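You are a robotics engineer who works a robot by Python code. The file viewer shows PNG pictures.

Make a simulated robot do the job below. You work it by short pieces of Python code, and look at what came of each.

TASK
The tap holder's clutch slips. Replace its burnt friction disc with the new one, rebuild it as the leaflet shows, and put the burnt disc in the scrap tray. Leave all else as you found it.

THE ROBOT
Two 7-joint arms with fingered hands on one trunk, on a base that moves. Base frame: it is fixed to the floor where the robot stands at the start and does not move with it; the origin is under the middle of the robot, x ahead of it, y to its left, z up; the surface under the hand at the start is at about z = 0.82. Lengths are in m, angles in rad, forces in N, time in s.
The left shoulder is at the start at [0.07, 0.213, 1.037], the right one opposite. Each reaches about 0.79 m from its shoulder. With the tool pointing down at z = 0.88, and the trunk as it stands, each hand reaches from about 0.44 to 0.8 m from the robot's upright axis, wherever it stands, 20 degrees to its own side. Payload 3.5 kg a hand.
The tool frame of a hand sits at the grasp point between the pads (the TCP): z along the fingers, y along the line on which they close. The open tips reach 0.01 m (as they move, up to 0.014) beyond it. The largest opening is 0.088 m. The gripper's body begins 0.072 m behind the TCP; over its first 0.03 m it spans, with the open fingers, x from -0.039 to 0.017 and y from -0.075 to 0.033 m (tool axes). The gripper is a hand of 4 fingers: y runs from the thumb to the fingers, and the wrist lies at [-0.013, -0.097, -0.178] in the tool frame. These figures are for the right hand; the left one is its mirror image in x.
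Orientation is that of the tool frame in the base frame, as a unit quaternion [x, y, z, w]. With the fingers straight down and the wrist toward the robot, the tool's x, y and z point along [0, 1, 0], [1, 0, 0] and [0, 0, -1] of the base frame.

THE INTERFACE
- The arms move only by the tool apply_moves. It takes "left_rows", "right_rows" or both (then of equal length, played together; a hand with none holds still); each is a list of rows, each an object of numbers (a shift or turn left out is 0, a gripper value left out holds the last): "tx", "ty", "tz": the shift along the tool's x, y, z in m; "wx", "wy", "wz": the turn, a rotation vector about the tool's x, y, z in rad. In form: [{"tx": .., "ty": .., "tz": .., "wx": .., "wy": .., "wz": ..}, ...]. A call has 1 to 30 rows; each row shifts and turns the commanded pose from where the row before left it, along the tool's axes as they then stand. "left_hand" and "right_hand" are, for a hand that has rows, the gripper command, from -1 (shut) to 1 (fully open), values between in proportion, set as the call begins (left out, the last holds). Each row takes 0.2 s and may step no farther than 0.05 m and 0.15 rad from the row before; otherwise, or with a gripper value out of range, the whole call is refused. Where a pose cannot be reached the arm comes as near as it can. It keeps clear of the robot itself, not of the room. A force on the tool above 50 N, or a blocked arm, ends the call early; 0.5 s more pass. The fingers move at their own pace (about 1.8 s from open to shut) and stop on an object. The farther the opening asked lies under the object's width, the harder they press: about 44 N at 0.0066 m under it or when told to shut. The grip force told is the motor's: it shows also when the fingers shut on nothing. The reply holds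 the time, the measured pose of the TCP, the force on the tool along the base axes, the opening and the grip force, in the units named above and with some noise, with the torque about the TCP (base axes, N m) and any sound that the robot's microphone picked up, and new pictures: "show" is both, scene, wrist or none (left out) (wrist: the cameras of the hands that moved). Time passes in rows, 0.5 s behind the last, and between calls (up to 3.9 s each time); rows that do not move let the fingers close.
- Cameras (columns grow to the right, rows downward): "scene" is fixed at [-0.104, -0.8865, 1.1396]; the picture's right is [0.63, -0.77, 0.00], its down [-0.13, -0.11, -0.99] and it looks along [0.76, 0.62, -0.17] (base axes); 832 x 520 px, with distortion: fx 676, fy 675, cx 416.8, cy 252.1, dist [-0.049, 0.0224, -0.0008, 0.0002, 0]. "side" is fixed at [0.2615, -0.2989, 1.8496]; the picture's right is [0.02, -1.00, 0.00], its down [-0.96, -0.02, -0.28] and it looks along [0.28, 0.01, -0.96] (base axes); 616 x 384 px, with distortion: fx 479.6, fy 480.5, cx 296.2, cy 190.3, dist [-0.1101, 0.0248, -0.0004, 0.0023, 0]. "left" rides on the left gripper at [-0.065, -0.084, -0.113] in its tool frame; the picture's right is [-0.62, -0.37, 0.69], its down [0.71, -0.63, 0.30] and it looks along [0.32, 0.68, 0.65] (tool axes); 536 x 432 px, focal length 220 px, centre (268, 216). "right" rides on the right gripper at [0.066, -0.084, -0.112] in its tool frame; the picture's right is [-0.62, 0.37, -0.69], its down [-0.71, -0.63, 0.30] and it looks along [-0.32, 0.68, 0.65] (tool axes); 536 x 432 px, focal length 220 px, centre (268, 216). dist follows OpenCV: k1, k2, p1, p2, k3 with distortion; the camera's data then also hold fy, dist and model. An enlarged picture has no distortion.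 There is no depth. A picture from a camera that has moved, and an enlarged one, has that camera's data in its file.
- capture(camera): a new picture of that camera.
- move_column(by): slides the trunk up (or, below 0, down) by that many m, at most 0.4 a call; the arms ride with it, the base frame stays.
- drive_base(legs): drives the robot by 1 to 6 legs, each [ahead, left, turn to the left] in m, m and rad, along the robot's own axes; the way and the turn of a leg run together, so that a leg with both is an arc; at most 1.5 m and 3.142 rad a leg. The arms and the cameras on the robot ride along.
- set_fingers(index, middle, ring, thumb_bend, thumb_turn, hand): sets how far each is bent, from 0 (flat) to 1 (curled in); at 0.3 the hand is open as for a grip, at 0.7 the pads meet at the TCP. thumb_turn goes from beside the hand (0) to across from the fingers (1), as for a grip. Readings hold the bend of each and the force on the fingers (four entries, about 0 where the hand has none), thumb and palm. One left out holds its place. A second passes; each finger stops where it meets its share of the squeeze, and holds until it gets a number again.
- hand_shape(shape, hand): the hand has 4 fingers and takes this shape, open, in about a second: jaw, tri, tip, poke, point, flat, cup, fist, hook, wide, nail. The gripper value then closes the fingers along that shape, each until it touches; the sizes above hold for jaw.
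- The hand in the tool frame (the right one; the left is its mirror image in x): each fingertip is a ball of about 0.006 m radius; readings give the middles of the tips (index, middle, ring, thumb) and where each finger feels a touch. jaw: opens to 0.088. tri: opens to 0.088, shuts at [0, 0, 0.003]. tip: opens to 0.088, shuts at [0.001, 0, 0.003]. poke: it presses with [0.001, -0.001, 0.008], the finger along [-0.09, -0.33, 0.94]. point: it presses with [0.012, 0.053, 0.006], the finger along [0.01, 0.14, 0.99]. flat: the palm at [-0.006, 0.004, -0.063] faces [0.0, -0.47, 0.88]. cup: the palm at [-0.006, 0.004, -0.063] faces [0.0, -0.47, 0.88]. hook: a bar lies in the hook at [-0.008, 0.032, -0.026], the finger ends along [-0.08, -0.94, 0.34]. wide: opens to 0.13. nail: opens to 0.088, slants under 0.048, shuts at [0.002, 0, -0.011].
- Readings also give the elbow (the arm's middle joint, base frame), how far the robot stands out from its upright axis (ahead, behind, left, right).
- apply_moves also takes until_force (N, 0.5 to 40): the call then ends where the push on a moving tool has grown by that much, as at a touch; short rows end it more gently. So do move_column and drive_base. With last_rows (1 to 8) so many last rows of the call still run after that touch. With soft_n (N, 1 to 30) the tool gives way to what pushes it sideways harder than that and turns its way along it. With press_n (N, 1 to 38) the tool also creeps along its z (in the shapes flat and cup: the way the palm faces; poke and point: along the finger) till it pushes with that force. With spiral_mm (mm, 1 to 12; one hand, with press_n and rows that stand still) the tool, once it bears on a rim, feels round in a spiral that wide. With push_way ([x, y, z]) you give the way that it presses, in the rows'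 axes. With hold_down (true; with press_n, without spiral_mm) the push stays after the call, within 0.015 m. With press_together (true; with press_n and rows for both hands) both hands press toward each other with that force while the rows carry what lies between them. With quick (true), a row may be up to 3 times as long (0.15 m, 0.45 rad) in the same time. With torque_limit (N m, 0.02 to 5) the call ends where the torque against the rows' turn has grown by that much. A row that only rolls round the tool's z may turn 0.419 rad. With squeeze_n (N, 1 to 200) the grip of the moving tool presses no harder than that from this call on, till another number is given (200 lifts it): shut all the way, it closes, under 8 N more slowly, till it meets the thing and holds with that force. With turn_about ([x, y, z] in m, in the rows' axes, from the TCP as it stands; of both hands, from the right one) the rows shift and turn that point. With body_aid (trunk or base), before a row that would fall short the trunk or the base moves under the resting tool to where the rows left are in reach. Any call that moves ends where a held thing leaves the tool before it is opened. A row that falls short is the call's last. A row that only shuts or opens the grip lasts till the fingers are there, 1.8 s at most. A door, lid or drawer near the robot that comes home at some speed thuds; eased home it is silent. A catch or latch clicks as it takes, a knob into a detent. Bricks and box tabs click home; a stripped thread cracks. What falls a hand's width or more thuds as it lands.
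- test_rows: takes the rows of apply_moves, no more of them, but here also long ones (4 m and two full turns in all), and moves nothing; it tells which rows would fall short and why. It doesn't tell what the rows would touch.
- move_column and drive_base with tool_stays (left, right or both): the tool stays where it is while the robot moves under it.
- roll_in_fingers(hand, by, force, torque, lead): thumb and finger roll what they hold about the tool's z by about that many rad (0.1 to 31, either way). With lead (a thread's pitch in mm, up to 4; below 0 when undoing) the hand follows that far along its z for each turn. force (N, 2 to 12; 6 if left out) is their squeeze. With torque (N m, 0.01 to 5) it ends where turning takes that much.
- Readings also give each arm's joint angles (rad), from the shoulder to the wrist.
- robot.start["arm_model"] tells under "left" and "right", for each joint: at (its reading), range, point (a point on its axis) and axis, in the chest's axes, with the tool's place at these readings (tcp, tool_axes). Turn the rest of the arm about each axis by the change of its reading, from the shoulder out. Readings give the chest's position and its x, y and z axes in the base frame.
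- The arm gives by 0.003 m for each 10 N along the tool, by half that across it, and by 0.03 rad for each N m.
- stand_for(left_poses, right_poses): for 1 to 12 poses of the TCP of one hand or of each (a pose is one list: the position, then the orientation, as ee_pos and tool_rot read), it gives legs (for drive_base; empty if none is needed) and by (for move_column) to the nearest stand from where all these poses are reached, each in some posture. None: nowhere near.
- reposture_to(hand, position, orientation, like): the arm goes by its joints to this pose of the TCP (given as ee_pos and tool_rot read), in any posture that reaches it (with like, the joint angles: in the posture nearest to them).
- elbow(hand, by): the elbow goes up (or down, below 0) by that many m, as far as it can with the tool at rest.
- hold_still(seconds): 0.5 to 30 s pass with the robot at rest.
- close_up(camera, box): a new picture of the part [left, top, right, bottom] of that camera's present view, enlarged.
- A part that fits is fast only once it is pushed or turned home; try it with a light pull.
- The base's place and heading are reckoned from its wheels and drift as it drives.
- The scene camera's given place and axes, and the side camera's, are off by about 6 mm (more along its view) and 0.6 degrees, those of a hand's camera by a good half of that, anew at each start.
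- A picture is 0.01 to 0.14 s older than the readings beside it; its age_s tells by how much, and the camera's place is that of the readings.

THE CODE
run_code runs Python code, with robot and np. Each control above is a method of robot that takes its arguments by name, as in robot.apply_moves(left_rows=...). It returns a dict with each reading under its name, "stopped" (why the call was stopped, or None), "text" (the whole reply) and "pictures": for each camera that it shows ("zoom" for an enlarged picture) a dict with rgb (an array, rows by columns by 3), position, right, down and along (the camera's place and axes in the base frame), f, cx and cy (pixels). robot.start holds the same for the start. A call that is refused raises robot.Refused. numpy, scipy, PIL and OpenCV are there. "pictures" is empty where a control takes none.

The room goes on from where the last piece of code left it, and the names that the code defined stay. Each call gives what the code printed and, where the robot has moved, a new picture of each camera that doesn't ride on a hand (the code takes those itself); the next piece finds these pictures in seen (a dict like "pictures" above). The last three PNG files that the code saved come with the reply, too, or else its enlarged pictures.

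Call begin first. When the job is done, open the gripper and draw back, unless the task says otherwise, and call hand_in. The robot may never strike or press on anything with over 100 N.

Request:
begin()

```text
The code runs in /workdir/runs/start0.
time: 0.0
left_ee_pos: [0.486, -0.0768, 1.1406]
left_tool_rot: [0.707, 0.707, 0.001, -0.001]
left_ft_force: [1.0, 0.4, 0.5]
left_ft_torque: [0.01, -0.02, 0.0]
left_finger_gap: 0.0874
left_gripper_force: 0.1
left_shape: jaw
left_bend: [0.3, 0.3, 0.3, 0.3, 0.97]
left_finger forces: [0.1, 0.0, 0.0, 0.0, 0.0, 0.0]
left_fingertips: [[-0.0047, 0.0489, 0.002], [0.009, 0.0496, 0.003], [0.0233, 0.0504, 0.0007], [-0.0001, -0.0505, 0.002]]
left_joint angles: [2.735, -0.29, 0.998, 1.028, 1.192, -0.789, -0.246]
left_elbow: [0.1962, 0.1017, 1.2817]
right_ee_pos: [0.3879, -0.4254, 1.1414]
right_tool_rot: [0.707, 0.707, -0.001, -0.002]
right_ft_force: [0.3, 0.2, 0.5]
right_ft_torque: [-0.01, -0.01, 0.0]
right_finger_gap: 0.0875
right_gripper_force: 0.1
right_shape: jaw
right_bend: [0.3, 0.3, 0.3, 0.3, 0.97]
right_finger forces: [0.0, 0.0, 0.1, 0.0, 0.0, 0.1]
right_fingertips: [[0.0045, 0.0491, 0.0018], [-0.0095, 0.0504, 0.0024], [-0.0233, 0.0504, 0.0002], [0.0006, -0.05, 0.0011]]
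right_joint angles: [2.962, -0.042, -1.199, 1.635, -1.182, -0.719, -0.024]
right_elbow: [0.1327, -0.2242, 1.3258]
trunk travel left (down, up): [-0.6, 0.24]
robot x, y, heading: [0.0031, -0.0023, 0.002]
stands out: [0.551, 0.265, 0.277, 0.474]
chest position: [0.0016, -0.0014, 1.0365]
chest axes: [[1.0, 0.0, -0.0022], [0.0, 1.0, 0.0016], [0.0022, -0.0016, 1.0]]
at 0 s; pictures: scene, side
```

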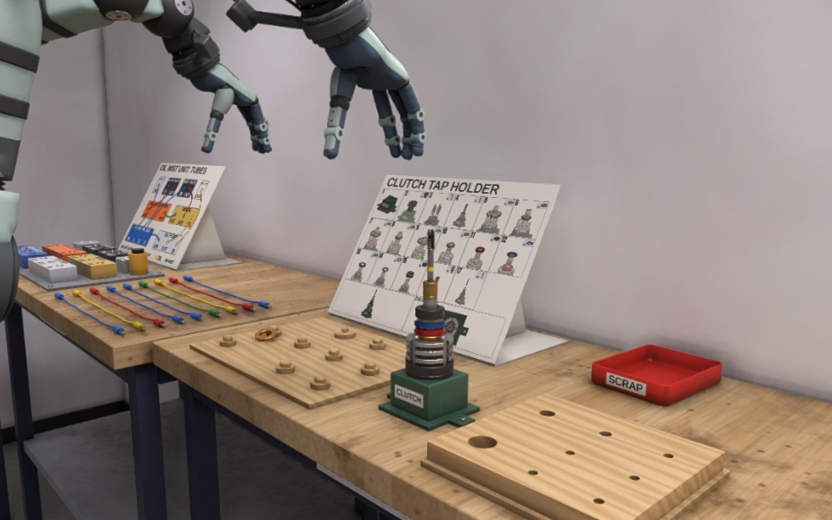

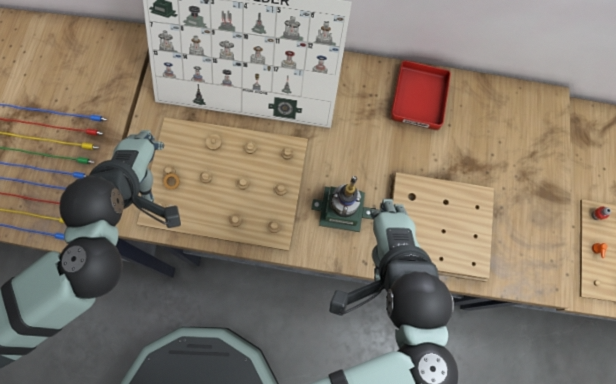

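```python
from PIL import Image
import cv2, json
def save(p,name):
    Image.fromarray(np.asarray(p['rgb']).astype(np.uint8)).save(name)
def zoom(cam,box,name=None):
    r=robot.close_up(camera=cam,box=box)
    p=r['pictures']['zoom']
    if name: save(p,name)
    return p
print(robot.start.keys())
z1=zoom('scene',[325,165,570,370],'z1.png')
z2=zoom('scene',[360,220,500,440],'z2.png')
z3=zoom('side',[140,0,360,135],'z3.png')
print(z1['rgb'].shape,{k:v for k,v in z1.items() if k!='rgb'})
print(robot.start['arm_model'])
```

```text
dict_keys(['stopped', 'text', 'time', 'left_ee_pos', 'left_tool_rot', 'left_ft_force', 'left_ft_torque', 'left_finger_gap', 'left_gripper_force', 'left_shape', 'left_bend', 'left_finger forces', 'left_fingertips', 'left_joint angles', 'left_elbow', 'right_ee_pos', 'right_tool_rot', 'right_ft_force', 'right_ft_torque', 'right_finger_gap', 'right_gripper_force', 'right_shape', 'right_bend', 'right_finger forces', 'right_fingertips', 'right_joint angles', 'right_elbow', 'trunk travel left (down, up)', 'robot x, y, heading', 'stands out', 'chest position', 'chest axes', 'pictures', 'arm_model'])
(518, 832, 3) {'position': array([-0.104 , -0.8865,  1.1396]), 'right': array([ 0.6335, -0.7737,  0.    ]), 'down': array([-0.1296, -0.1061, -0.9859]), 'along': array([ 0.7628,  0.6246, -0.1675]), 'f': 1701.2, 'cx': 338.2, 'cy': 219.9, 'age_s': 0.08}
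{'left': {'at': [2.73406, -0.28972, 0.99868, 1.02713, 1.19241, -0.78906, -0.24609], 'range': [[-1.15192, 2.96706], [-0.40143, 2.56563], [-2.56563, 2.56563], [0.03491, 2.51327], [-1.46608, 1.46608], [-2.00713, 2.00713], [-3.00197, 3.00197]], 'point': [[0.0678, 0.147, 0.0001], [0.0678, 0.2145, 0.0], [0.1012, 0.1894, 0.078], [0.1909, 0.1073, 0.2475], [0.3139, -0.0732, 0.2947], [0.3844, -0.0607, 0.2842], [0.4176, -0.0608, 0.2404]], 'axis': [[0.0, -1.0, 0.0016], [-0.919, 0.0006, 0.3943], [-0.3779, 0.2842, -0.8812], [0.8337, 0.5185, -0.1902], [0.115, 0.1739, 0.978], [0.194, -0.9695, 0.1495], [-0.6047, 0.0018, 0.7964]], 'slides': [False, False, False, False, False, False, False], 'tcp': [0.4819, -0.0737, 0.1067], 'tool_axes': [[0.0, 1.0, -0.0023], [1.0, 0.0, 0.0036], [0.0036, -0.0023, -1.0]]}, 'right': {'at': [2.96113, -0.04241, -1.19852, 1.63555, -1.18246, -0.7196, -0.02443], 'range': [[-1.15192, 2.96706], [-0.40143, 2.56563], [-2.56563, 2.56563], [0.03491, 2.51327], [-1.46608, 1.46608], [-2.00713, 2.00713], [-3.00197, 3.00197]], 'point': [[0.0678, -0.1438, 0.0005], [0.0678, -0.2113, 0.0006], [0.0834, -0.2074, 0.0877], [0.1306, -0.2252, 0.2901], [0.2146, -0.4321, 0.299], [0.2854, -0.4333, 0.2845], [0.3187, -0.4334, 0.2407]], 'axis': [[0.0, -1.0, 0.0016], [0.9841, -0.0003, -0.1774], [0.1772, 0.044, 0.9832], [0.914, 0.3632, -0.181], [-0.2004, 0.0163, -0.9796], [-0.0196, -0.9997, -0.0126], [0.6046, -0.0018, -0.7965]], 'slides': [False, False, False, False, False, False, False], 'tcp': [0.3829, -0.4211, 0.1069], 'tool_axes': [[0.0001, 1.0, -0.0022], [1.0, -0.0001, 0.0035], [0.0035, -0.0022, -1.0]]}}
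at 0 s; pictures: z1.png, z2.png, z3.png
```

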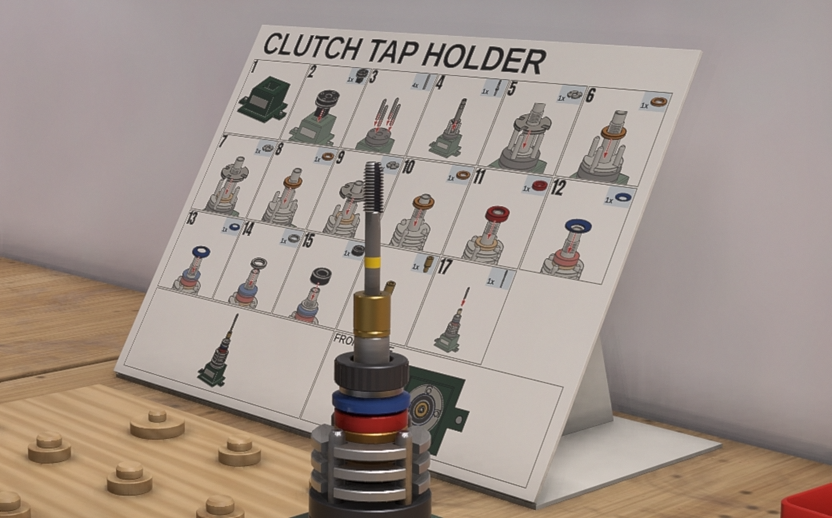

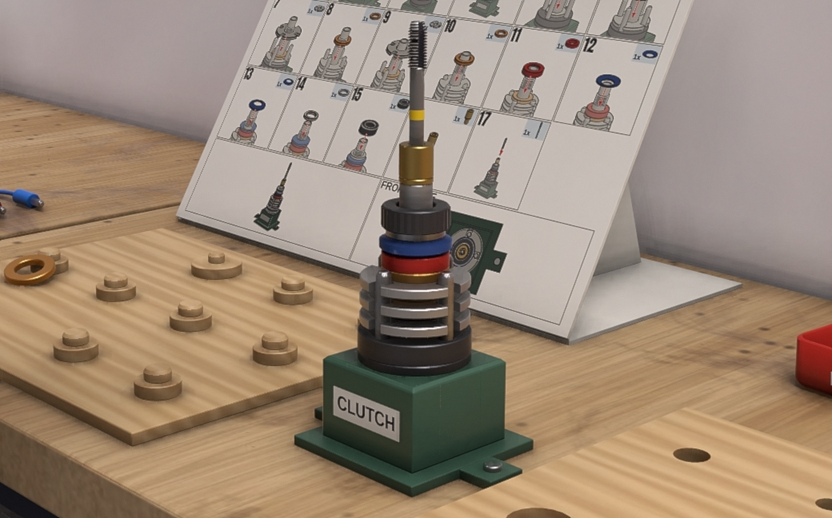

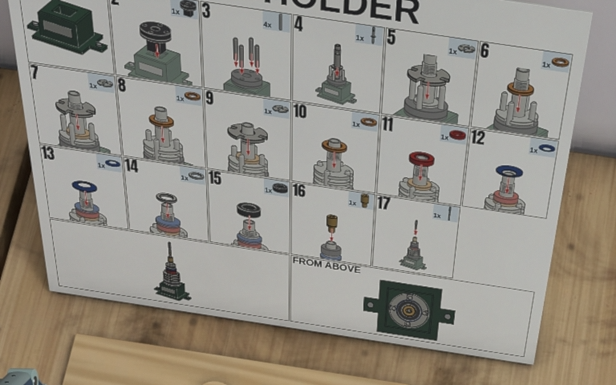

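```python
ims=[]
for i,b in enumerate([[145,0,250,65],[245,0,350,65],[145,45,250,110]]):
    zoom('side',b,f'z{i}.png')
```

```text
at 0 s; pictures: z0.png, z1.png, z2.png
```

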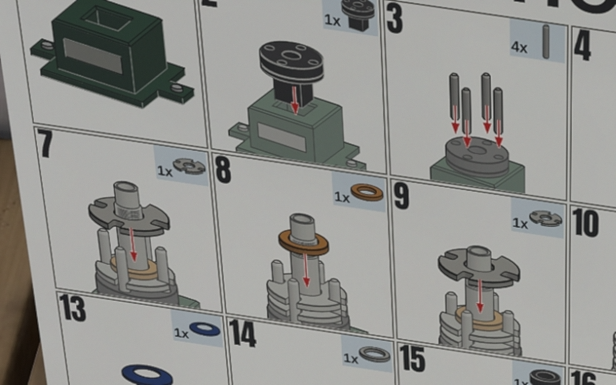

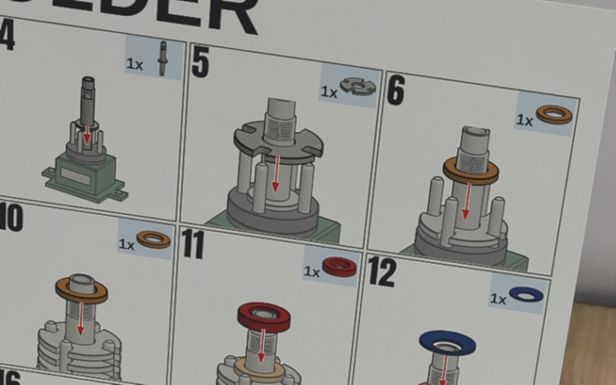

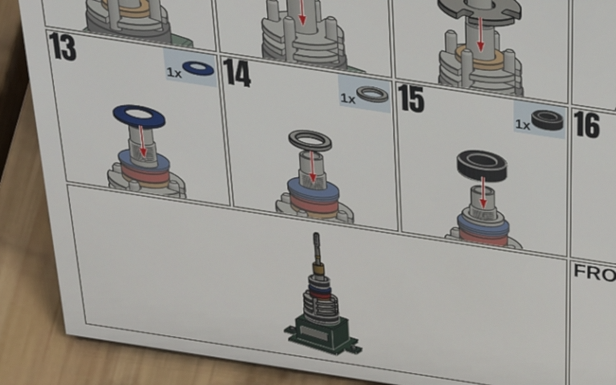

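```python
zoom('side',[245,60,350,125],'z0.png')
zoom('scene',[370,280,500,390],'z1.png')
zoom('scene',[370,220,500,320],'z2.png')
```

```text
at 0 s; pictures: z0.png, z1.png, z2.png
```

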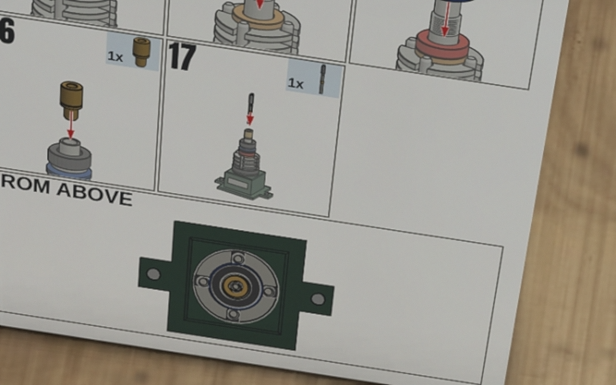

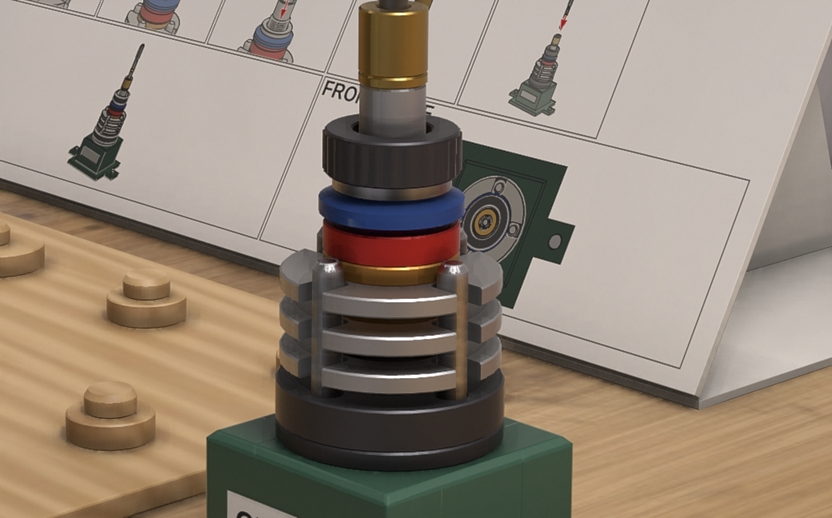

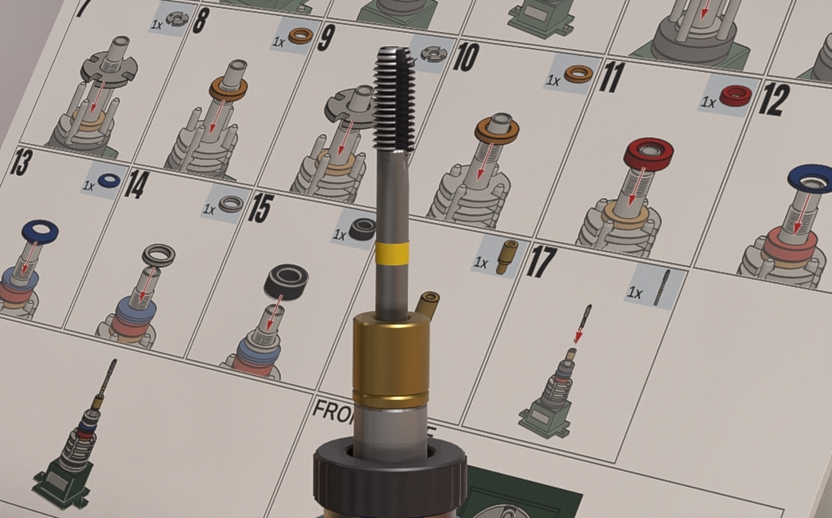

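```python
zoom('scene',[395,315,465,385],'z0.png')
zoom('side',[135,105,315,255],'z1.png')
zoom('side',[300,160,500,290],'z2.png')
```

```text
at 0 s; pictures: z0.png, z1.png, z2.png
```

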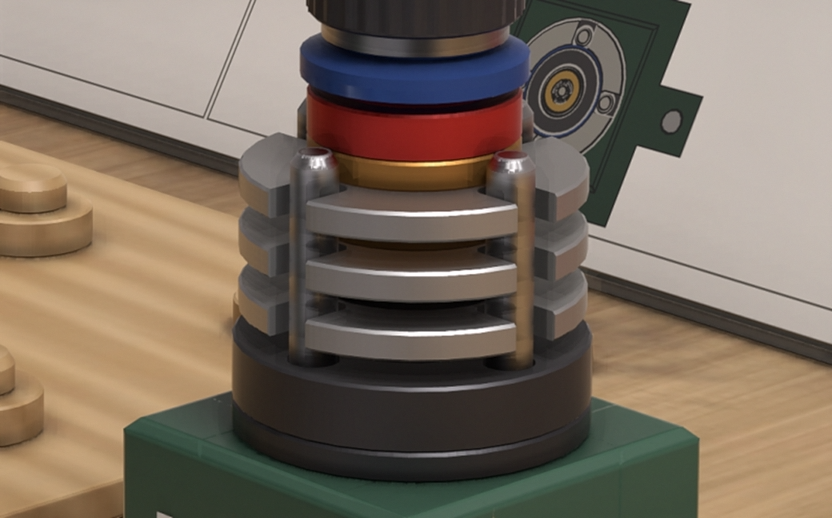

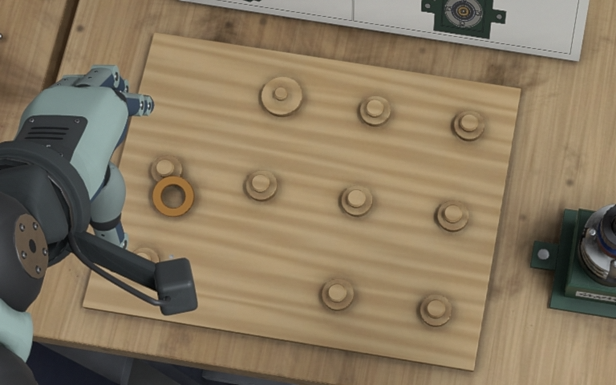

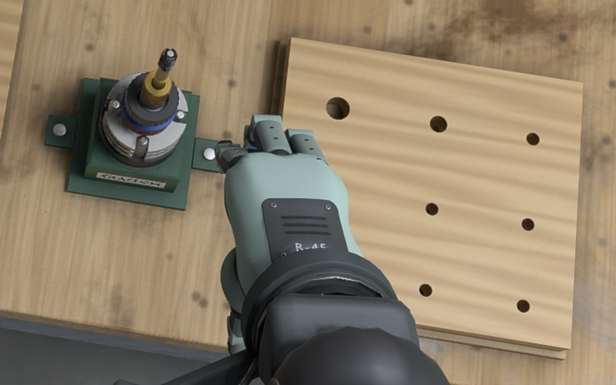

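```python
zoom('scene',[215,300,345,380],'z0.png')
r=robot.capture(camera='left'); save(r['pictures']['left'],'z1.png'); print({k:v for k,v in r['pictures']['left'].items() if k!='rgb'})
r=robot.capture(camera='right'); save(r['pictures']['right'],'z2.png'); print({k:v for k,v in r['pictures']['right'].items() if k!='rgb'})
print({k:v for k,v in robot.start['pictures']['side'].items() if k!='rgb'})
print({k:v for k,v in robot.start['pictures']['scene'].items() if k!='rgb'})
import time
```

```text
{'position': array([ 0.4017, -0.1435,  1.2526]), 'right': array([-0.3694, -0.6184, -0.6937]), 'down': array([-0.6303,  0.7152, -0.3021]), 'along': array([ 0.683 ,  0.3257, -0.6539]), 'f': 219.7, 'cx': 268.0, 'cy': 216.0, 'age_s': 0.101}
{'position': array([ 0.3033, -0.3588,  1.2526]), 'right': array([ 0.3685, -0.6206,  0.6921]), 'down': array([-0.6308, -0.7139, -0.3042]), 'along': array([ 0.6828, -0.3246, -0.6545]), 'f': 219.7, 'cx': 268.0, 'cy': 216.0, 'age_s': 0.093}
{'position': array([ 0.2615, -0.2989,  1.8496]), 'right': array([ 0.0201, -0.9998,  0.    ]), 'down': array([-0.9607, -0.0193, -0.2769]), 'along': array([ 0.2769,  0.0056, -0.9609]), 'f': 479.6, 'cx': 296.2, 'cy': 190.3, 'fy': 480.5, 'dist': array([-0.1101,  0.0248, -0.0004,  0.0023,  0.    ]), 'model': 'radial', 'age_s': 0.091}
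{'position': array([-0.104 , -0.8865,  1.1396]), 'right': array([ 0.6335, -0.7737,  0.    ]), 'down': array([-0.1296, -0.1061, -0.9859]), 'along': array([ 0.7628,  0.6246, -0.1675]), 'f': 676.0, 'cx': 416.8, 'cy': 252.1, 'fy': 675.0, 'dist': array([-0.049 ,  0.0224, -0.0008,  0.0002,  0.    ]), 'model': 'radial', 'age_s': 0.08}
at 0 s; pictures: z0.png, z1.png, z2.png
```

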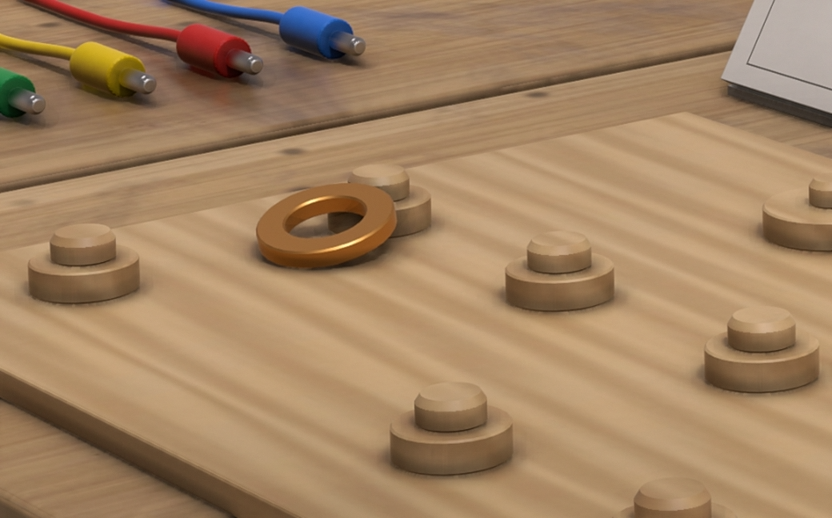

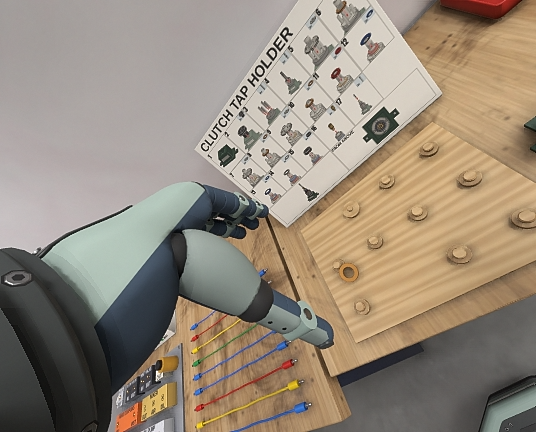

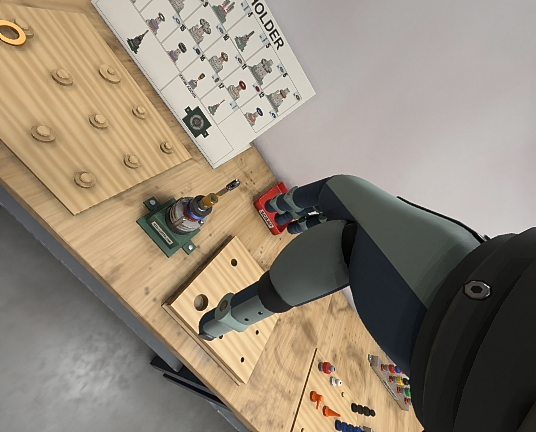

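```python
from scipy.spatial.transform import Rotation as Rot
from scipy.optimize import least_squares
np.set_printoptions(precision=4,suppress=True,linewidth=160)
def camR(p): 
    M=np.array([p['right'],p['down'],p['along']],float).T
    U,S,Vt=np.linalg.svd(M); return U@Vt
def ray(p,u,v):
    fx=p['f']; fy=p.get('fy',fx)
    if 'dist' in p:
        K=np.array([[fx,0,p['cx']],[0,fy,p['cy']],[0,0,1.]])
        x,y=cv2.undistortPoints(np.array([[[u,v]]],float),K,np.array(p['dist'],float))[0,0]
    else: x,y=(u-p['cx'])/fx,(v-p['cy'])/fy
    d=camR(p)@np.array([x,y,1.]); return np.array(p['position'],float),d/np.linalg.norm(d)
def proj(p,X):
    X=np.atleast_2d(X); c=(X-np.array(p['position']))@camR(p)
    x=c[:,0]/c[:,2]; y=c[:,1]/c[:,2]
    if 'dist' in p:
        k1,k2,p1,p2,k3=p['dist']; r2=x*x+y*y; f=1+k1*r2+k2*r2*r2+k3*r2**3
        x,y=x*f+2*p1*x*y+p2*(r2+2*x*x), y*f+p1*(r2+2*y*y)+2*p2*x*y
    return np.c_[x*p['f']+p['cx'],y*p.get('fy',p['f'])+p['cy']]
def tri(rays):
    A=np.zeros((3,3));b=np.zeros(3)
    for o,d in rays:
        M=np.eye(3)-np.outer(d,d);A+=M;b+=M@o
    X=np.linalg.solve(A,b)
    return X,[round(float(np.linalg.norm(np.cross(X-o,d))),4) for o,d in rays]
def onz(p,u,v,z):
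    o,d=ray(p,u,v); return o+d*(z-o[2])/d[2]
S0=robot.start['pictures']['scene']; D0=robot.start['pictures']['side']
print('tap top',tri([ray(S0,431,230),ray(D0,354.5,178.5)]))
print('bolt R',tri([ray(S0,463.5,418),ray(D0,368,213)]))
print('newdisc',tri([ray(S0,266,335),ray(D0,171.7,181)]))
print('big hole',tri([ray(S0,482,442),ray(D0,413,239)]))
print('hole2',tri([ray(S0,547,413),ray(D0,412,197)]))
print('hole3',tri([ray(S0,605,434),ray(D0,446,202)]))
print('hole4',tri([ray(S0,668,455.5),ray(D0,478,207)]))
print('peg',tri([ray(S0,320,378),ray(D0,275,226)]))
print('peg',tri([ray(S0,377,340),ray(D0,288,152)]))
print('scrap',tri([ray(S0,656,365),ray(D0,421,93)]))
```

```text
tap top (array([ 0.5207, -0.3975,  1.0316]), [0.0007, 0.0007])
bolt R (array([ 0.5111, -0.4537,  0.8134]), [0.0003, 0.0003])
newdisc (array([ 0.5746, -0.0084,  0.816 ]), [0.0012, 0.0012])
big hole (array([ 0.4424, -0.5378,  0.8368]), [0.0104, 0.0104])
hole2 (array([ 0.5429, -0.5475,  0.8347]), [0.0012, 0.0012])
hole3 (array([ 0.5325, -0.6221,  0.8348]), [0.002, 0.002])
hole4 (array([ 0.5218, -0.6923,  0.8365]), [0.0024, 0.0024])
peg (array([ 0.4744, -0.248 ,  0.8256]), [0.0006, 0.0006])
peg (array([ 0.6146, -0.2559,  0.854 ]), [0.0266, 0.0266])
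scrap (array([ 0.7988, -0.5809,  0.8302]), [0.0037, 0.0037])
at 0 s; pictures: none, as the robot has not moved
```

```python
ST={'r':robot.start}
def upd(r):
    if 'right_ee_pos' in r: ST['r']=r
    return r
def pose(h='right',r=None):
    r=r or ST['r']; return np.array(r[h+'_ee_pos'],float),Rot.from_quat(r[h+'_tool_rot'])
def brief(r=None,h='right'):
    r=r or ST['r']
    print(f"t={r['time']:.1f} stop={r['stopped']} pos={np.array(r[h+'_ee_pos'])} F={r[h+'_ft_force']} T={r[h+'_ft_torque']} gap={r[h+'_finger_gap']} gf={r[h+'_gripper_force']} ff={r[h+'_finger forces']}")
P=[]
for i in range(6):
    r=upd(robot.hold_still(seconds=0.5)); P.append(list(r['right_ee_pos'])+list(r['right_tool_rot'])+list(r['right_ft_force'])+list(r['robot x, y, heading']))
print(np.array(P))
r=upd(robot.hand_shape(shape='tip',hand='right')); print(r['text'])
zoom('scene',[290,20,470,180],'z0.png')
r=upd(robot.hand_shape(shape='nail',hand='right')); print(r['right_fingertips'],r['right_bend'])
zoom('scene',[290,20,470,180],'z1.png')
r=robot.capture(camera='right'); print(r.keys()); save(r['pictures']['right'],'z2.png')
```

```text
[[ 0.3878 -0.425   1.1415  0.707   0.707  -0.001  -0.002  -1.4     0.3     0.1     0.0031 -0.0023  0.002 ]
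 [ 0.3878 -0.425   1.1415  0.707   0.707  -0.001  -0.002   0.6     0.8    -0.3     0.0031 -0.0023  0.002 ]
 [ 0.3878 -0.425   1.1415  0.707   0.707  -0.001  -0.002   0.4    -0.4     0.4     0.0031 -0.0023  0.002 ]
 [ 0.3878 -0.425   1.1415  0.707   0.707  -0.001  -0.002  -0.2     0.4    -0.6     0.0031 -0.0023  0.002 ]
 [ 0.3878 -0.425   1.1415  0.707   0.707  -0.001  -0.002   0.6    -0.2    -0.2     0.0031 -0.0023  0.002 ]
 [ 0.3878 -0.425   1.1415  0.707   0.707  -0.001  -0.002  -0.3    -0.1    -0.2     0.0031 -0.0023  0.002 ]]
time: 4.0
left_ee_pos: [0.486, -0.0766, 1.1411]
left_tool_rot: [0.707, 0.707, 0.0, -0.002]
left_ft_force: [-0.8, -0.6, -0.6]
left_ft_torque: [-0.02, 0.01, 0.03]
left_finger_gap: 0.0874
left_gripper_force: 0.2
left_shape: jaw
left_bend: [0.3, 0.3, 0.3, 0.3, 0.97]
left_finger forces: [0.1, 0.0, 0.1, 0.0, 0.0, 0.0]
left_fingertips: [[-0.0047, 0.0489, 0.002], [0.009, 0.0496, 0.003], [0.0233, 0.0504, 0.0007], [-0.0001, -0.0505, 0.002]]
left_joint angles: [2.735, -0.291, 0.995, 1.023, 1.192, -0.794, -0.25]
left_elbow: [0.1962, 0.1017, 1.2817]
right_ee_pos: [0.3878, -0.425, 1.1415]
right_tool_rot: [0.707, 0.707, -0.001, -0.002]
right_ft_force: [-0.6, -0.4, 0.9]
right_ft_torque: [-0.01, 0.01, 0.03]
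right_finger_gap: 0.0829
right_gripper_force: 0.1
right_shape: tip
right_bend: [0.31, 0.9, 0.93, 0.33, 0.97]
right_finger forces: [0.0, 0.1, 0.0, 0.0, 0.1, 0.1]
right_fingertips: [[-0.0004, 0.0483, 0.0022], [-0.0079, -0.0028, -0.0358], [-0.0208, -0.0056, -0.0436], [0.0006, -0.05, 0.0011]]
right_joint angles: [2.962, -0.042, -1.197, 1.635, -1.183, -0.721, -0.023]
right_elbow: [0.1327, -0.2242, 1.3258]
trunk travel left (down, up): [-0.6, 0.24]
robot x, y, heading: [0.0031, -0.0023, 0.002]
stands out: [0.551, 0.265, 0.277, 0.474]
chest position: [0.0016, -0.0014, 1.0365]
chest axes: [[1.0, 0.0, -0.0021], [0.0, 1.0, 0.0016], [0.0021, -0.0016, 1.0]]
[[-0.0004, 0.0483, 0.0022], [-0.0076, -0.0029, -0.0396], [-0.0206, -0.0057, -0.0463], [0.0006, -0.05, 0.0011]] [0.31, 0.93, 0.95, 0.3, 0.97]
dict_keys(['stopped', 'text', 'taken', 'pictures'])
at 5 s; pictures: scene, side, z0.png, z1.png, z2.png
```

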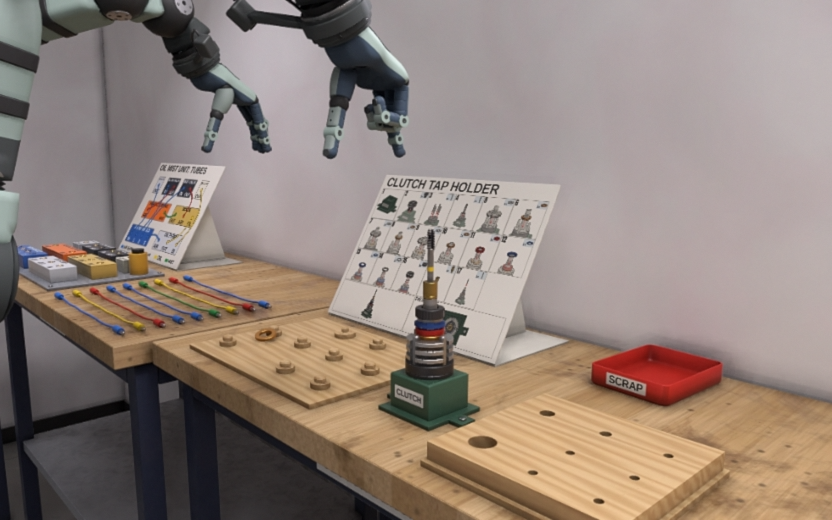

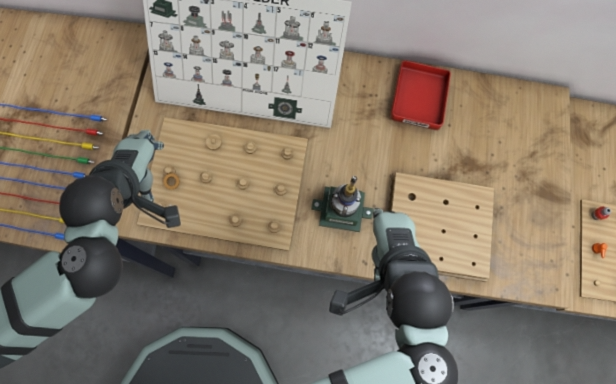

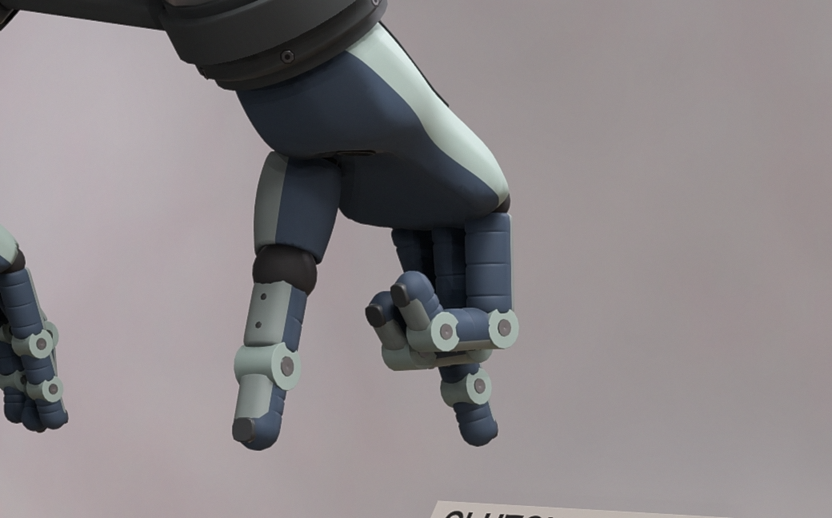

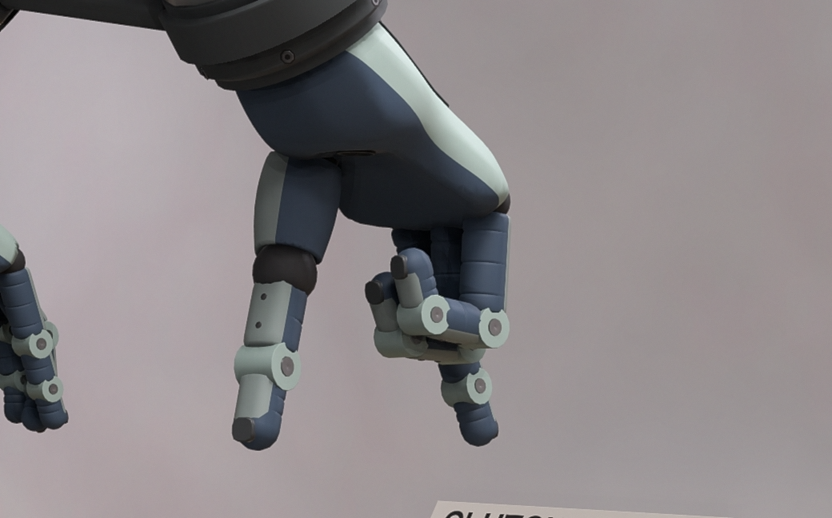

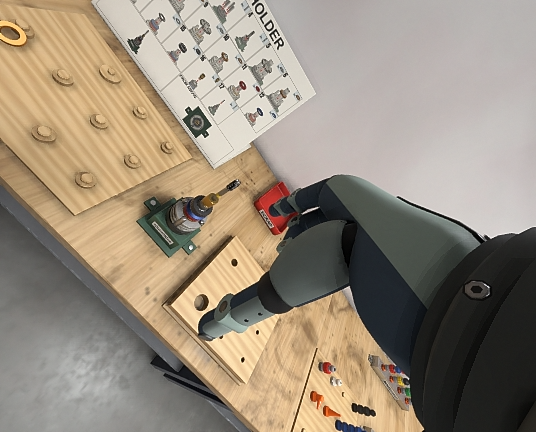

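```python
def grip(val,h='right',**kw):
    return upd(robot.apply_moves(**{h+'_rows':[{}],h+'_hand':val},**kw))
TAB={}
for sh in ['nail','tip','tri','jaw']:
    upd(robot.hand_shape(shape=sh,hand='right'))
    for v in [0.6,0.3,0.1,-0.1,-0.25,-0.5,-0.8]:
        r=grip(v); TAB[sh,v]=r['right_fingertips']
        print(sh,v,r['right_finger_gap'],r['right_bend'],r['right_fingertips'])
        if v==-0.25 and sh in('nail','tri'): zoom('scene',[290,40,470,180],f'z_{sh}.png')
    grip(1)
```

```text
nail 0.6 0.0705 [0.38, 0.93, 0.95, 0.39, 1.0] [[0.0002, 0.0406, 0.0036], [-0.0076, -0.0029, -0.0396], [-0.0204, -0.0055, -0.0473], [0.0004, -0.0414, 0.0019]]
nail 0.3 0.0578 [0.48, 0.93, 0.95, 0.38, 1.0] [[0.0001, 0.0338, -0.0051], [-0.0066, -0.0035, -0.0393], [-0.0211, -0.0061, -0.0457], [0.0004, -0.0346, -0.0054]]
nail 0.1 0.0488 [0.54, 0.93, 0.95, 0.38, 1.0] [[0.0006, 0.0295, -0.0111], [-0.0065, -0.003, -0.0398], [-0.0211, -0.0061, -0.0457], [0.0002, -0.0314, -0.0113]]
nail -0.1 0.0404 [0.6, 0.93, 0.95, 0.39, 1.0] [[0.0013, 0.0263, -0.0108], [-0.0068, -0.0028, -0.039], [-0.0211, -0.0061, -0.0457], [0.0004, -0.0262, -0.012]]
nail -0.25 0.0332 [0.65, 0.93, 0.95, 0.45, 1.0] [[0.0008, 0.022, -0.0106], [-0.0069, -0.003, -0.0395], [-0.0208, -0.0058, -0.0472], [0.0013, -0.0234, -0.0124]]
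nail -0.5 0.021 [0.71, 0.93, 0.95, 0.5, 1.0] [[0.0019, 0.0169, -0.0105], [-0.0085, -0.0027, -0.0395], [-0.0202, -0.0059, -0.0461], [0.0016, -0.0165, -0.0106]]
nail -0.8 0.0082 [0.73, 0.93, 0.95, 0.5, 1.0] [[0.0027, 0.0099, -0.0104], [-0.007, -0.0027, -0.0386], [-0.0214, -0.0062, -0.0471], [0.0023, -0.0107, -0.0116]]
tip 0.6 0.0707 [0.4, 0.93, 0.95, 0.37, 0.99] [[-0.0003, 0.0396, 0.0037], [-0.0067, -0.0032, -0.0401], [-0.021, -0.0058, -0.046], [-0.0002, -0.0406, 0.0027]]
tip 0.3 0.0563 [0.45, 0.93, 0.95, 0.44, 0.99] [[0.0, 0.0338, 0.0032], [-0.0064, -0.003, -0.0388], [-0.021, -0.0058, -0.046], [0.0007, -0.0343, 0.0027]]
tip 0.1 0.0469 [0.48, 0.93, 0.95, 0.49, 1.0] [[0.0003, 0.0309, 0.0031], [-0.0075, -0.0031, -0.0401], [-0.021, -0.0058, -0.046], [-0.0002, -0.0316, 0.0039]]
tip -0.1 0.0363 [0.52, 0.93, 0.95, 0.54, 1.0] [[0.0006, 0.0249, 0.003], [-0.0067, -0.0034, -0.0394], [-0.021, -0.0058, -0.046], [0.0003, -0.026, 0.0027]]
tip -0.25 0.0301 [0.55, 0.93, 0.95, 0.57, 1.0] [[0.0001, 0.0221, 0.0026], [-0.0067, -0.0034, -0.0394], [-0.021, -0.0058, -0.046], [0.0006, -0.0219, 0.0035]]
tip -0.5 0.0188 [0.7, 0.94, 0.96, 0.63, 1.0] [[0.0019, 0.0091, 0.001], [-0.0079, -0.0032, -0.0398], [-0.0203, -0.006, -0.0469], [0.0007, -0.0083, 0.0007]]
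tip -0.8 0.0094 [0.7, 0.93, 0.95, 0.67, 1.0] [[0.0009, 0.0058, 0.0018], [-0.007, -0.0027, -0.0401], [-0.0203, -0.006, -0.0469], [-0.0003, -0.0078, 0.0007]]
tri 0.6 0.0736 [0.36, 0.38, 0.95, 0.38, 0.99] [[0.0067, 0.0398, 0.0051], [-0.0078, 0.0411, 0.0036], [-0.0213, -0.0056, -0.0467], [-0.0005, -0.0418, 0.0021]]
tri 0.3 0.0551 [0.44, 0.44, 0.95, 0.46, 0.99] [[0.0074, 0.0347, 0.0031], [-0.0078, 0.035, 0.0033], [-0.0213, -0.0056, -0.0467], [0.0005, -0.035, 0.0025]]
tri 0.1 0.0473 [0.48, 0.48, 0.95, 0.5, 1.0] [[0.0071, 0.0299, 0.0028], [-0.0093, 0.0293, 0.0036], [-0.0213, -0.0056, -0.0467], [0.0, -0.0301, 0.0017]]
tri -0.1 0.0397 [0.51, 0.52, 0.95, 0.52, 1.0] [[0.0073, 0.0258, 0.0034], [-0.0082, 0.0262, 0.0025], [-0.0213, -0.0056, -0.0467], [0.0014, -0.0256, 0.0021]]
tri -0.25 0.0332 [0.55, 0.54, 0.95, 0.55, 1.0] [[0.0072, 0.0232, 0.004], [-0.0081, 0.0229, 0.0034], [-0.0213, -0.0056, -0.0467], [-0.0006, -0.0229, 0.0023]]
tri -0.5 0.0188 [0.61, 0.61, 0.95, 0.62, 1.0] [[0.0077, 0.0163, 0.0033], [-0.0074, 0.0159, 0.003], [-0.0213, -0.0056, -0.0467], [0.0004, -0.0164, 0.0022]]
tri -0.8 0.0088 [0.66, 0.67, 0.95, 0.66, 1.0] [[0.0073, 0.0106, 0.0027], [-0.0073, 0.0108, 0.0031], [-0.021, -0.0059, -0.0469], [-0.0005, -0.0118, 0.0025]]
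jaw 0.6 0.0678 [0.39, 0.39, 0.38, 0.39, 0.98] [[0.0053, 0.0407, 0.0024], [-0.0091, 0.0405, 0.0027], [-0.023, 0.0421, 0.0006], [-0.0006, -0.0402, 0.0029]]
jaw 0.3 0.0556 [0.44, 0.44, 0.44, 0.45, 0.99] [[0.0053, 0.0339, 0.0024], [-0.0088, 0.0351, 0.0035], [-0.0234, 0.0355, -0.0005], [0.0004, -0.0355, 0.0015]]
jaw 0.1 0.0486 [0.48, 0.48, 0.48, 0.48, 1.0] [[0.0052, 0.0297, 0.0034], [-0.0093, 0.0311, 0.0033], [-0.0226, 0.0308, 0.0005], [0.0006, -0.0307, 0.0026]]
jaw -0.1 0.0372 [0.54, 0.52, 0.52, 0.54, 1.0] [[0.0054, 0.0245, 0.0028], [-0.0088, 0.0259, 0.0025], [-0.0226, 0.0259, 0.0001], [0.0001, -0.0231, 0.0017]]
jaw -0.25 0.0327 [0.55, 0.55, 0.55, 0.55, 1.0] [[0.0048, 0.0208, 0.0041], [-0.0089, 0.0227, 0.0029], [-0.0232, 0.0228, -0.0002], [0.0003, -0.0216, 0.0023]]
jaw -0.5 0.0192 [0.65, 0.62, 0.6, 0.63, 1.0] [[0.0055, 0.0126, 0.0028], [-0.0091, 0.0148, 0.0031], [-0.0227, 0.0187, 0.0001], [0.0006, -0.0111, 0.0015]]
jaw -0.8 0.0081 [0.67, 0.65, 0.65, 0.67, 1.0] [[0.0055, 0.0092, 0.0031], [-0.0086, 0.0109, 0.004], [-0.0231, 0.0108, 0.0007], [0.0, -0.009, 0.0013]]
at 56 s; pictures: scene, side, z_nail.png, z_tri.png
```

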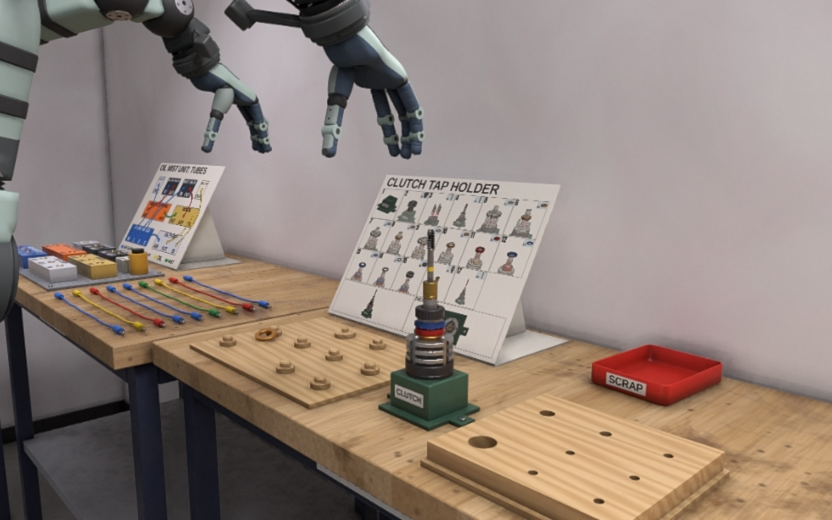

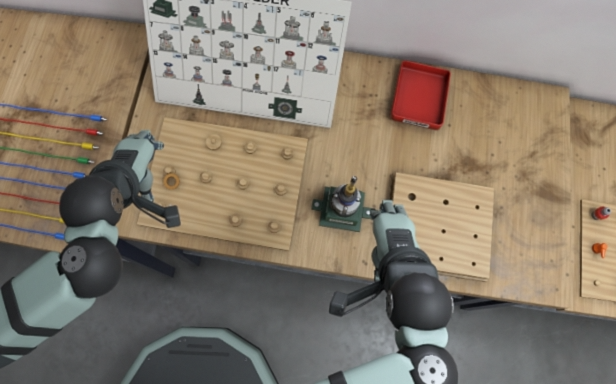

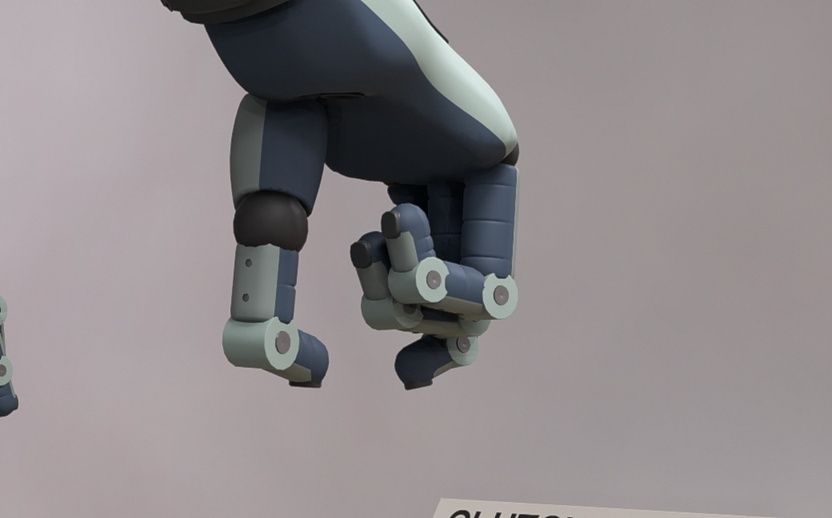

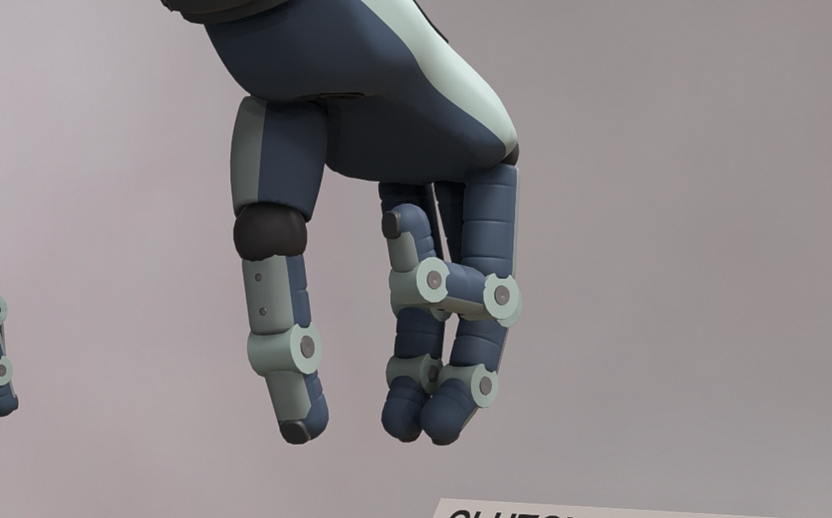

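```python
R0=Rot.from_matrix(np.array([[0,1,0],[1,0,0],[0,0,-1.]]).T)
def RY(deg): return Rot.from_euler('z',deg,degrees=True)*R0
def mkrows(p0,r0,p1,r1,step=0.03,astep=0.1,nmin=1):
    dp=np.array(p1)-p0; dr=(r0.inv()*r1).as_rotvec()
    n=int(max(nmin,np.ceil(np.linalg.norm(dp)/step),np.ceil(np.linalg.norm(dr)/astep)))
    rows=[];r=r0
    for i in range(n):
        t=r.inv().apply(dp/n); w=dr/n
        rows.append(dict(tx=float(t[0]),ty=float(t[1]),tz=float(t[2]),wx=float(w[0]),wy=float(w[1]),wz=float(w[2])))
        r=r*Rot.from_rotvec(w)
    return rows
def play(rows,h='right',**kw):
    for i in range(0,len(rows),30):
        r=upd(robot.apply_moves(**{h+'_rows':rows[i:i+30]},**kw))
        if r['stopped']: print('STOP:',r['stopped']); break
    return r
def goto(p,rot=None,h='right',step=0.03,astep=0.1,fix=1,tol=0.0003,**kw):
    p=np.array(p,float); p0,r0=pose(h)
    if rot is None: rot=r0
    r=play(mkrows(p0,r0,p,rot,step,astep),h,**kw)
    for i in range(fix):
        if r['stopped']: break
        p0,r0=pose(h); e=np.linalg.norm(p-p0); a=(r0.inv()*rot).magnitude()
        if e<tol and a<0.004: break
        if e>0.01 or a>0.05: print('far off',e,a); break
        r=play(mkrows(p0,r0,p,rot,step,astep),h,**kw)
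    return r
def test(p,rot,h='right'):
    p0,r0=pose(h)
    r=robot.test_rows(**{h+'_rows':mkrows(p0,r0,p,rot,0.05,0.15)}); return r['text']
print(test([0.42,0.33,1.16],RY(15),'left'))
for p in [[0.52,-0.40,1.06],[0.52,-0.40,0.87],[0.475,-0.25,0.83],[0.63,-0.25,0.83],[0.575,-0.01,0.82],[0.54,-0.55,0.85],[0.78,-0.58,0.85]]:
    for y in [-55,-10,35]:
        print(p,y,test(p,RY(y))[:330].replace('\n',' | '))
```

```text
left hand would fall short: row 8, 9 (row 8: joint 1, 5 at its end (1 is at the shoulder); short by 0.047 m and 0.035 rad; the last pose is in reach with the trunk moved by -0.05 m; with body_aid the robot looks for a place from which the rows are in reach)
left fingertips at the last pose, as now bent (base frame): [[0.468, 0.339, 1.157], [0.465, 0.352, 1.156], [0.462, 0.366, 1.159], [0.371, 0.318, 1.158]]
[0.52, -0.4, 1.06] -55 right hand would fall short: row 6 (row 6: the arm would meet the robot's body; short by 0.019 m and 0.105 rad; another posture of the arm reaches the last pose; with body_aid the robot looks for a place from which the rows are in reach) | right fingertips at the last pose, as now bent (base frame): [[0.553, -0.438, 1.058], [0.541
[0.52, -0.4, 1.06] -10 every row is in reach | right fingertips at the last pose, as now bent (base frame): [[0.569, -0.404, 1.058], [0.568, -0.419, 1.056], [0.565, -0.432, 1.06], [0.471, -0.392, 1.058]]
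[0.52, -0.4, 1.06] 35 every row is in reach | right fingertips at the last pose, as now bent (base frame): [[0.558, -0.368, 1.058], [0.567, -0.38, 1.056], [0.574, -0.391, 1.06], [0.479, -0.429, 1.058]]
[0.52, -0.4, 0.87] -55 every row is in reach | right fingertips at the last pose, as now bent (base frame): [[0.553, -0.438, 0.868], [0.542, -0.448, 0.866], [0.531, -0.455, 0.87], [0.493, -0.36, 0.868]]
[0.52, -0.4, 0.87] -10 every row is in reach | right fingertips at the last pose, as now bent (base frame): [[0.57, -0.405, 0.868], [0.569, -0.419, 0.866], [0.566, -0.432, 0.87], [0.472, -0.392, 0.868]]
[0.52, -0.4, 0.87] 35 every row is in reach | right fingertips at the last pose, as now bent (base frame): [[0.558, -0.369, 0.867], [0.568, -0.38, 0.866], [0.575, -0.391, 0.87], [0.48, -0.429, 0.868]]
[0.475, -0.25, 0.83] -55 right hand would fall short: row 3, 4, 7 (row 3: the arm would meet the robot's body; short by 0.048 m and 0.122 rad; another posture of the arm reaches the last pose; with body_aid the robot looks for a place from which the rows are in reach) | right fingertips at the last pose, as now bent (base frame): [[0.509, -0.288, 0.827], 
[0.475, -0.25, 0.83] -10 every row is in reach | right fingertips at the last pose, as now bent (base frame): [[0.525, -0.254, 0.827], [0.524, -0.269, 0.825], [0.522, -0.282, 0.829], [0.427, -0.242, 0.828]]
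[0.475, -0.25, 0.83] 35 every row is in reach | right fingertips at the last pose, as now bent (base frame): [[0.514, -0.219, 0.827], [0.523, -0.23, 0.825], [0.531, -0.241, 0.83], [0.435, -0.279, 0.828]]
[0.63, -0.25, 0.83] -55 right hand would fall short: row 3 (row 3: the arm would meet the robot's body; short by 0.012 m and 0.035 rad; another posture of the arm reaches the last pose; with body_aid the robot looks for a place from which the rows are in reach) | right fingertips at the last pose, as now bent (base frame): [[0.664, -0.288, 0.828], [0.652
[0.63, -0.25, 0.83] -10 every row is in reach | right fingertips at the last pose, as now bent (base frame): [[0.681, -0.255, 0.828], [0.679, -0.27, 0.826], [0.677, -0.282, 0.83], [0.582, -0.242, 0.828]]
[0.63, -0.25, 0.83] 35 every row is in reach | right fingertips at the last pose, as now bent (base frame): [[0.669, -0.219, 0.828], [0.678, -0.23, 0.826], [0.686, -0.241, 0.83], [0.591, -0.28, 0.829]]
[0.575, -0.01, 0.82] -55 right hand would fall short: row 3, 4, 5, 6, 7, 8, 9, 10, 11, 12 (row 3: the arm would meet the robot's body; short by 0.048 m and 0.087 rad; the last pose is in reach with the trunk moved by 0.05 m; with body_aid the robot looks for a place from which the rows are in reach) | right fingertips at the last pose, as now bent (base f
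[0.575, -0.01, 0.82] -10 right hand would fall short: row 3, 5, 6, 7, 8, 9, 10, 11, 12 (row 3: the arm would meet the robot's body; short by 0.021 m and 0.0 rad; another posture of the arm reaches the last pose; with body_aid the robot looks for a place from which the rows are in reach) | right fingertips at the last pose, as now bent (base frame): [[0.62
[0.575, -0.01, 0.82] 35 every row is in reach | right fingertips at the last pose, as now bent (base frame): [[0.614, 0.021, 0.817], [0.623, 0.01, 0.815], [0.63, -0.001, 0.819], [0.535, -0.039, 0.818]]
[0.54, -0.55, 0.85] -55 every row is in reach | right fingertips at the last pose, as now bent (base frame): [[0.573, -0.588, 0.848], [0.562, -0.597, 0.846], [0.551, -0.605, 0.85], [0.512, -0.51, 0.849]]
[0.54, -0.55, 0.85] -10 every row is in reach | right fingertips at the last pose, as now bent (base frame): [[0.59, -0.554, 0.848], [0.589, -0.569, 0.846], [0.587, -0.582, 0.85], [0.492, -0.542, 0.849]]
[0.54, -0.55, 0.85] 35 every row is in reach | right fingertips at the last pose, as now bent (base frame): [[0.578, -0.519, 0.848], [0.588, -0.53, 0.846], [0.595, -0.541, 0.85], [0.5, -0.579, 0.849]]
[0.78, -0.58, 0.85] -55 right hand would fall short: row 9, 10, 11 (row 9: the arm is stretched; short by 0.046 m and 0.087 rad; no clear posture reaches the last pose from here; it does with the base 0.2 m ahead and 0.0 to the left; with body_aid the robot looks for a place from which the rows are in reach) | right fingertips at the last pose, as now be
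[0.78, -0.58, 0.85] -10 right hand would fall short: row 8, 9, 10, 11 (row 8: the arm is stretched; short by 0.018 m and 0.0 rad; no clear posture reaches the last pose from here; it does with the base 0.2 m ahead and 0.0 to the left; with body_aid the robot looks for a place from which the rows are in reach) | right fingertips at the last pose, as now b
[0.78, -0.58, 0.85] 35 right hand would fall short: row 7, 8, 9, 10, 11 (row 7: the arm is stretched; short by 0.02 m and 0.017 rad; no clear posture reaches the last pose from here; it does with the base 0.3 m ahead and 0.0 to the left; with body_aid the robot looks for a place from which the rows are in reach) | right fingertips at the last pose, as n
at 56 s; pictures: scene, side
```

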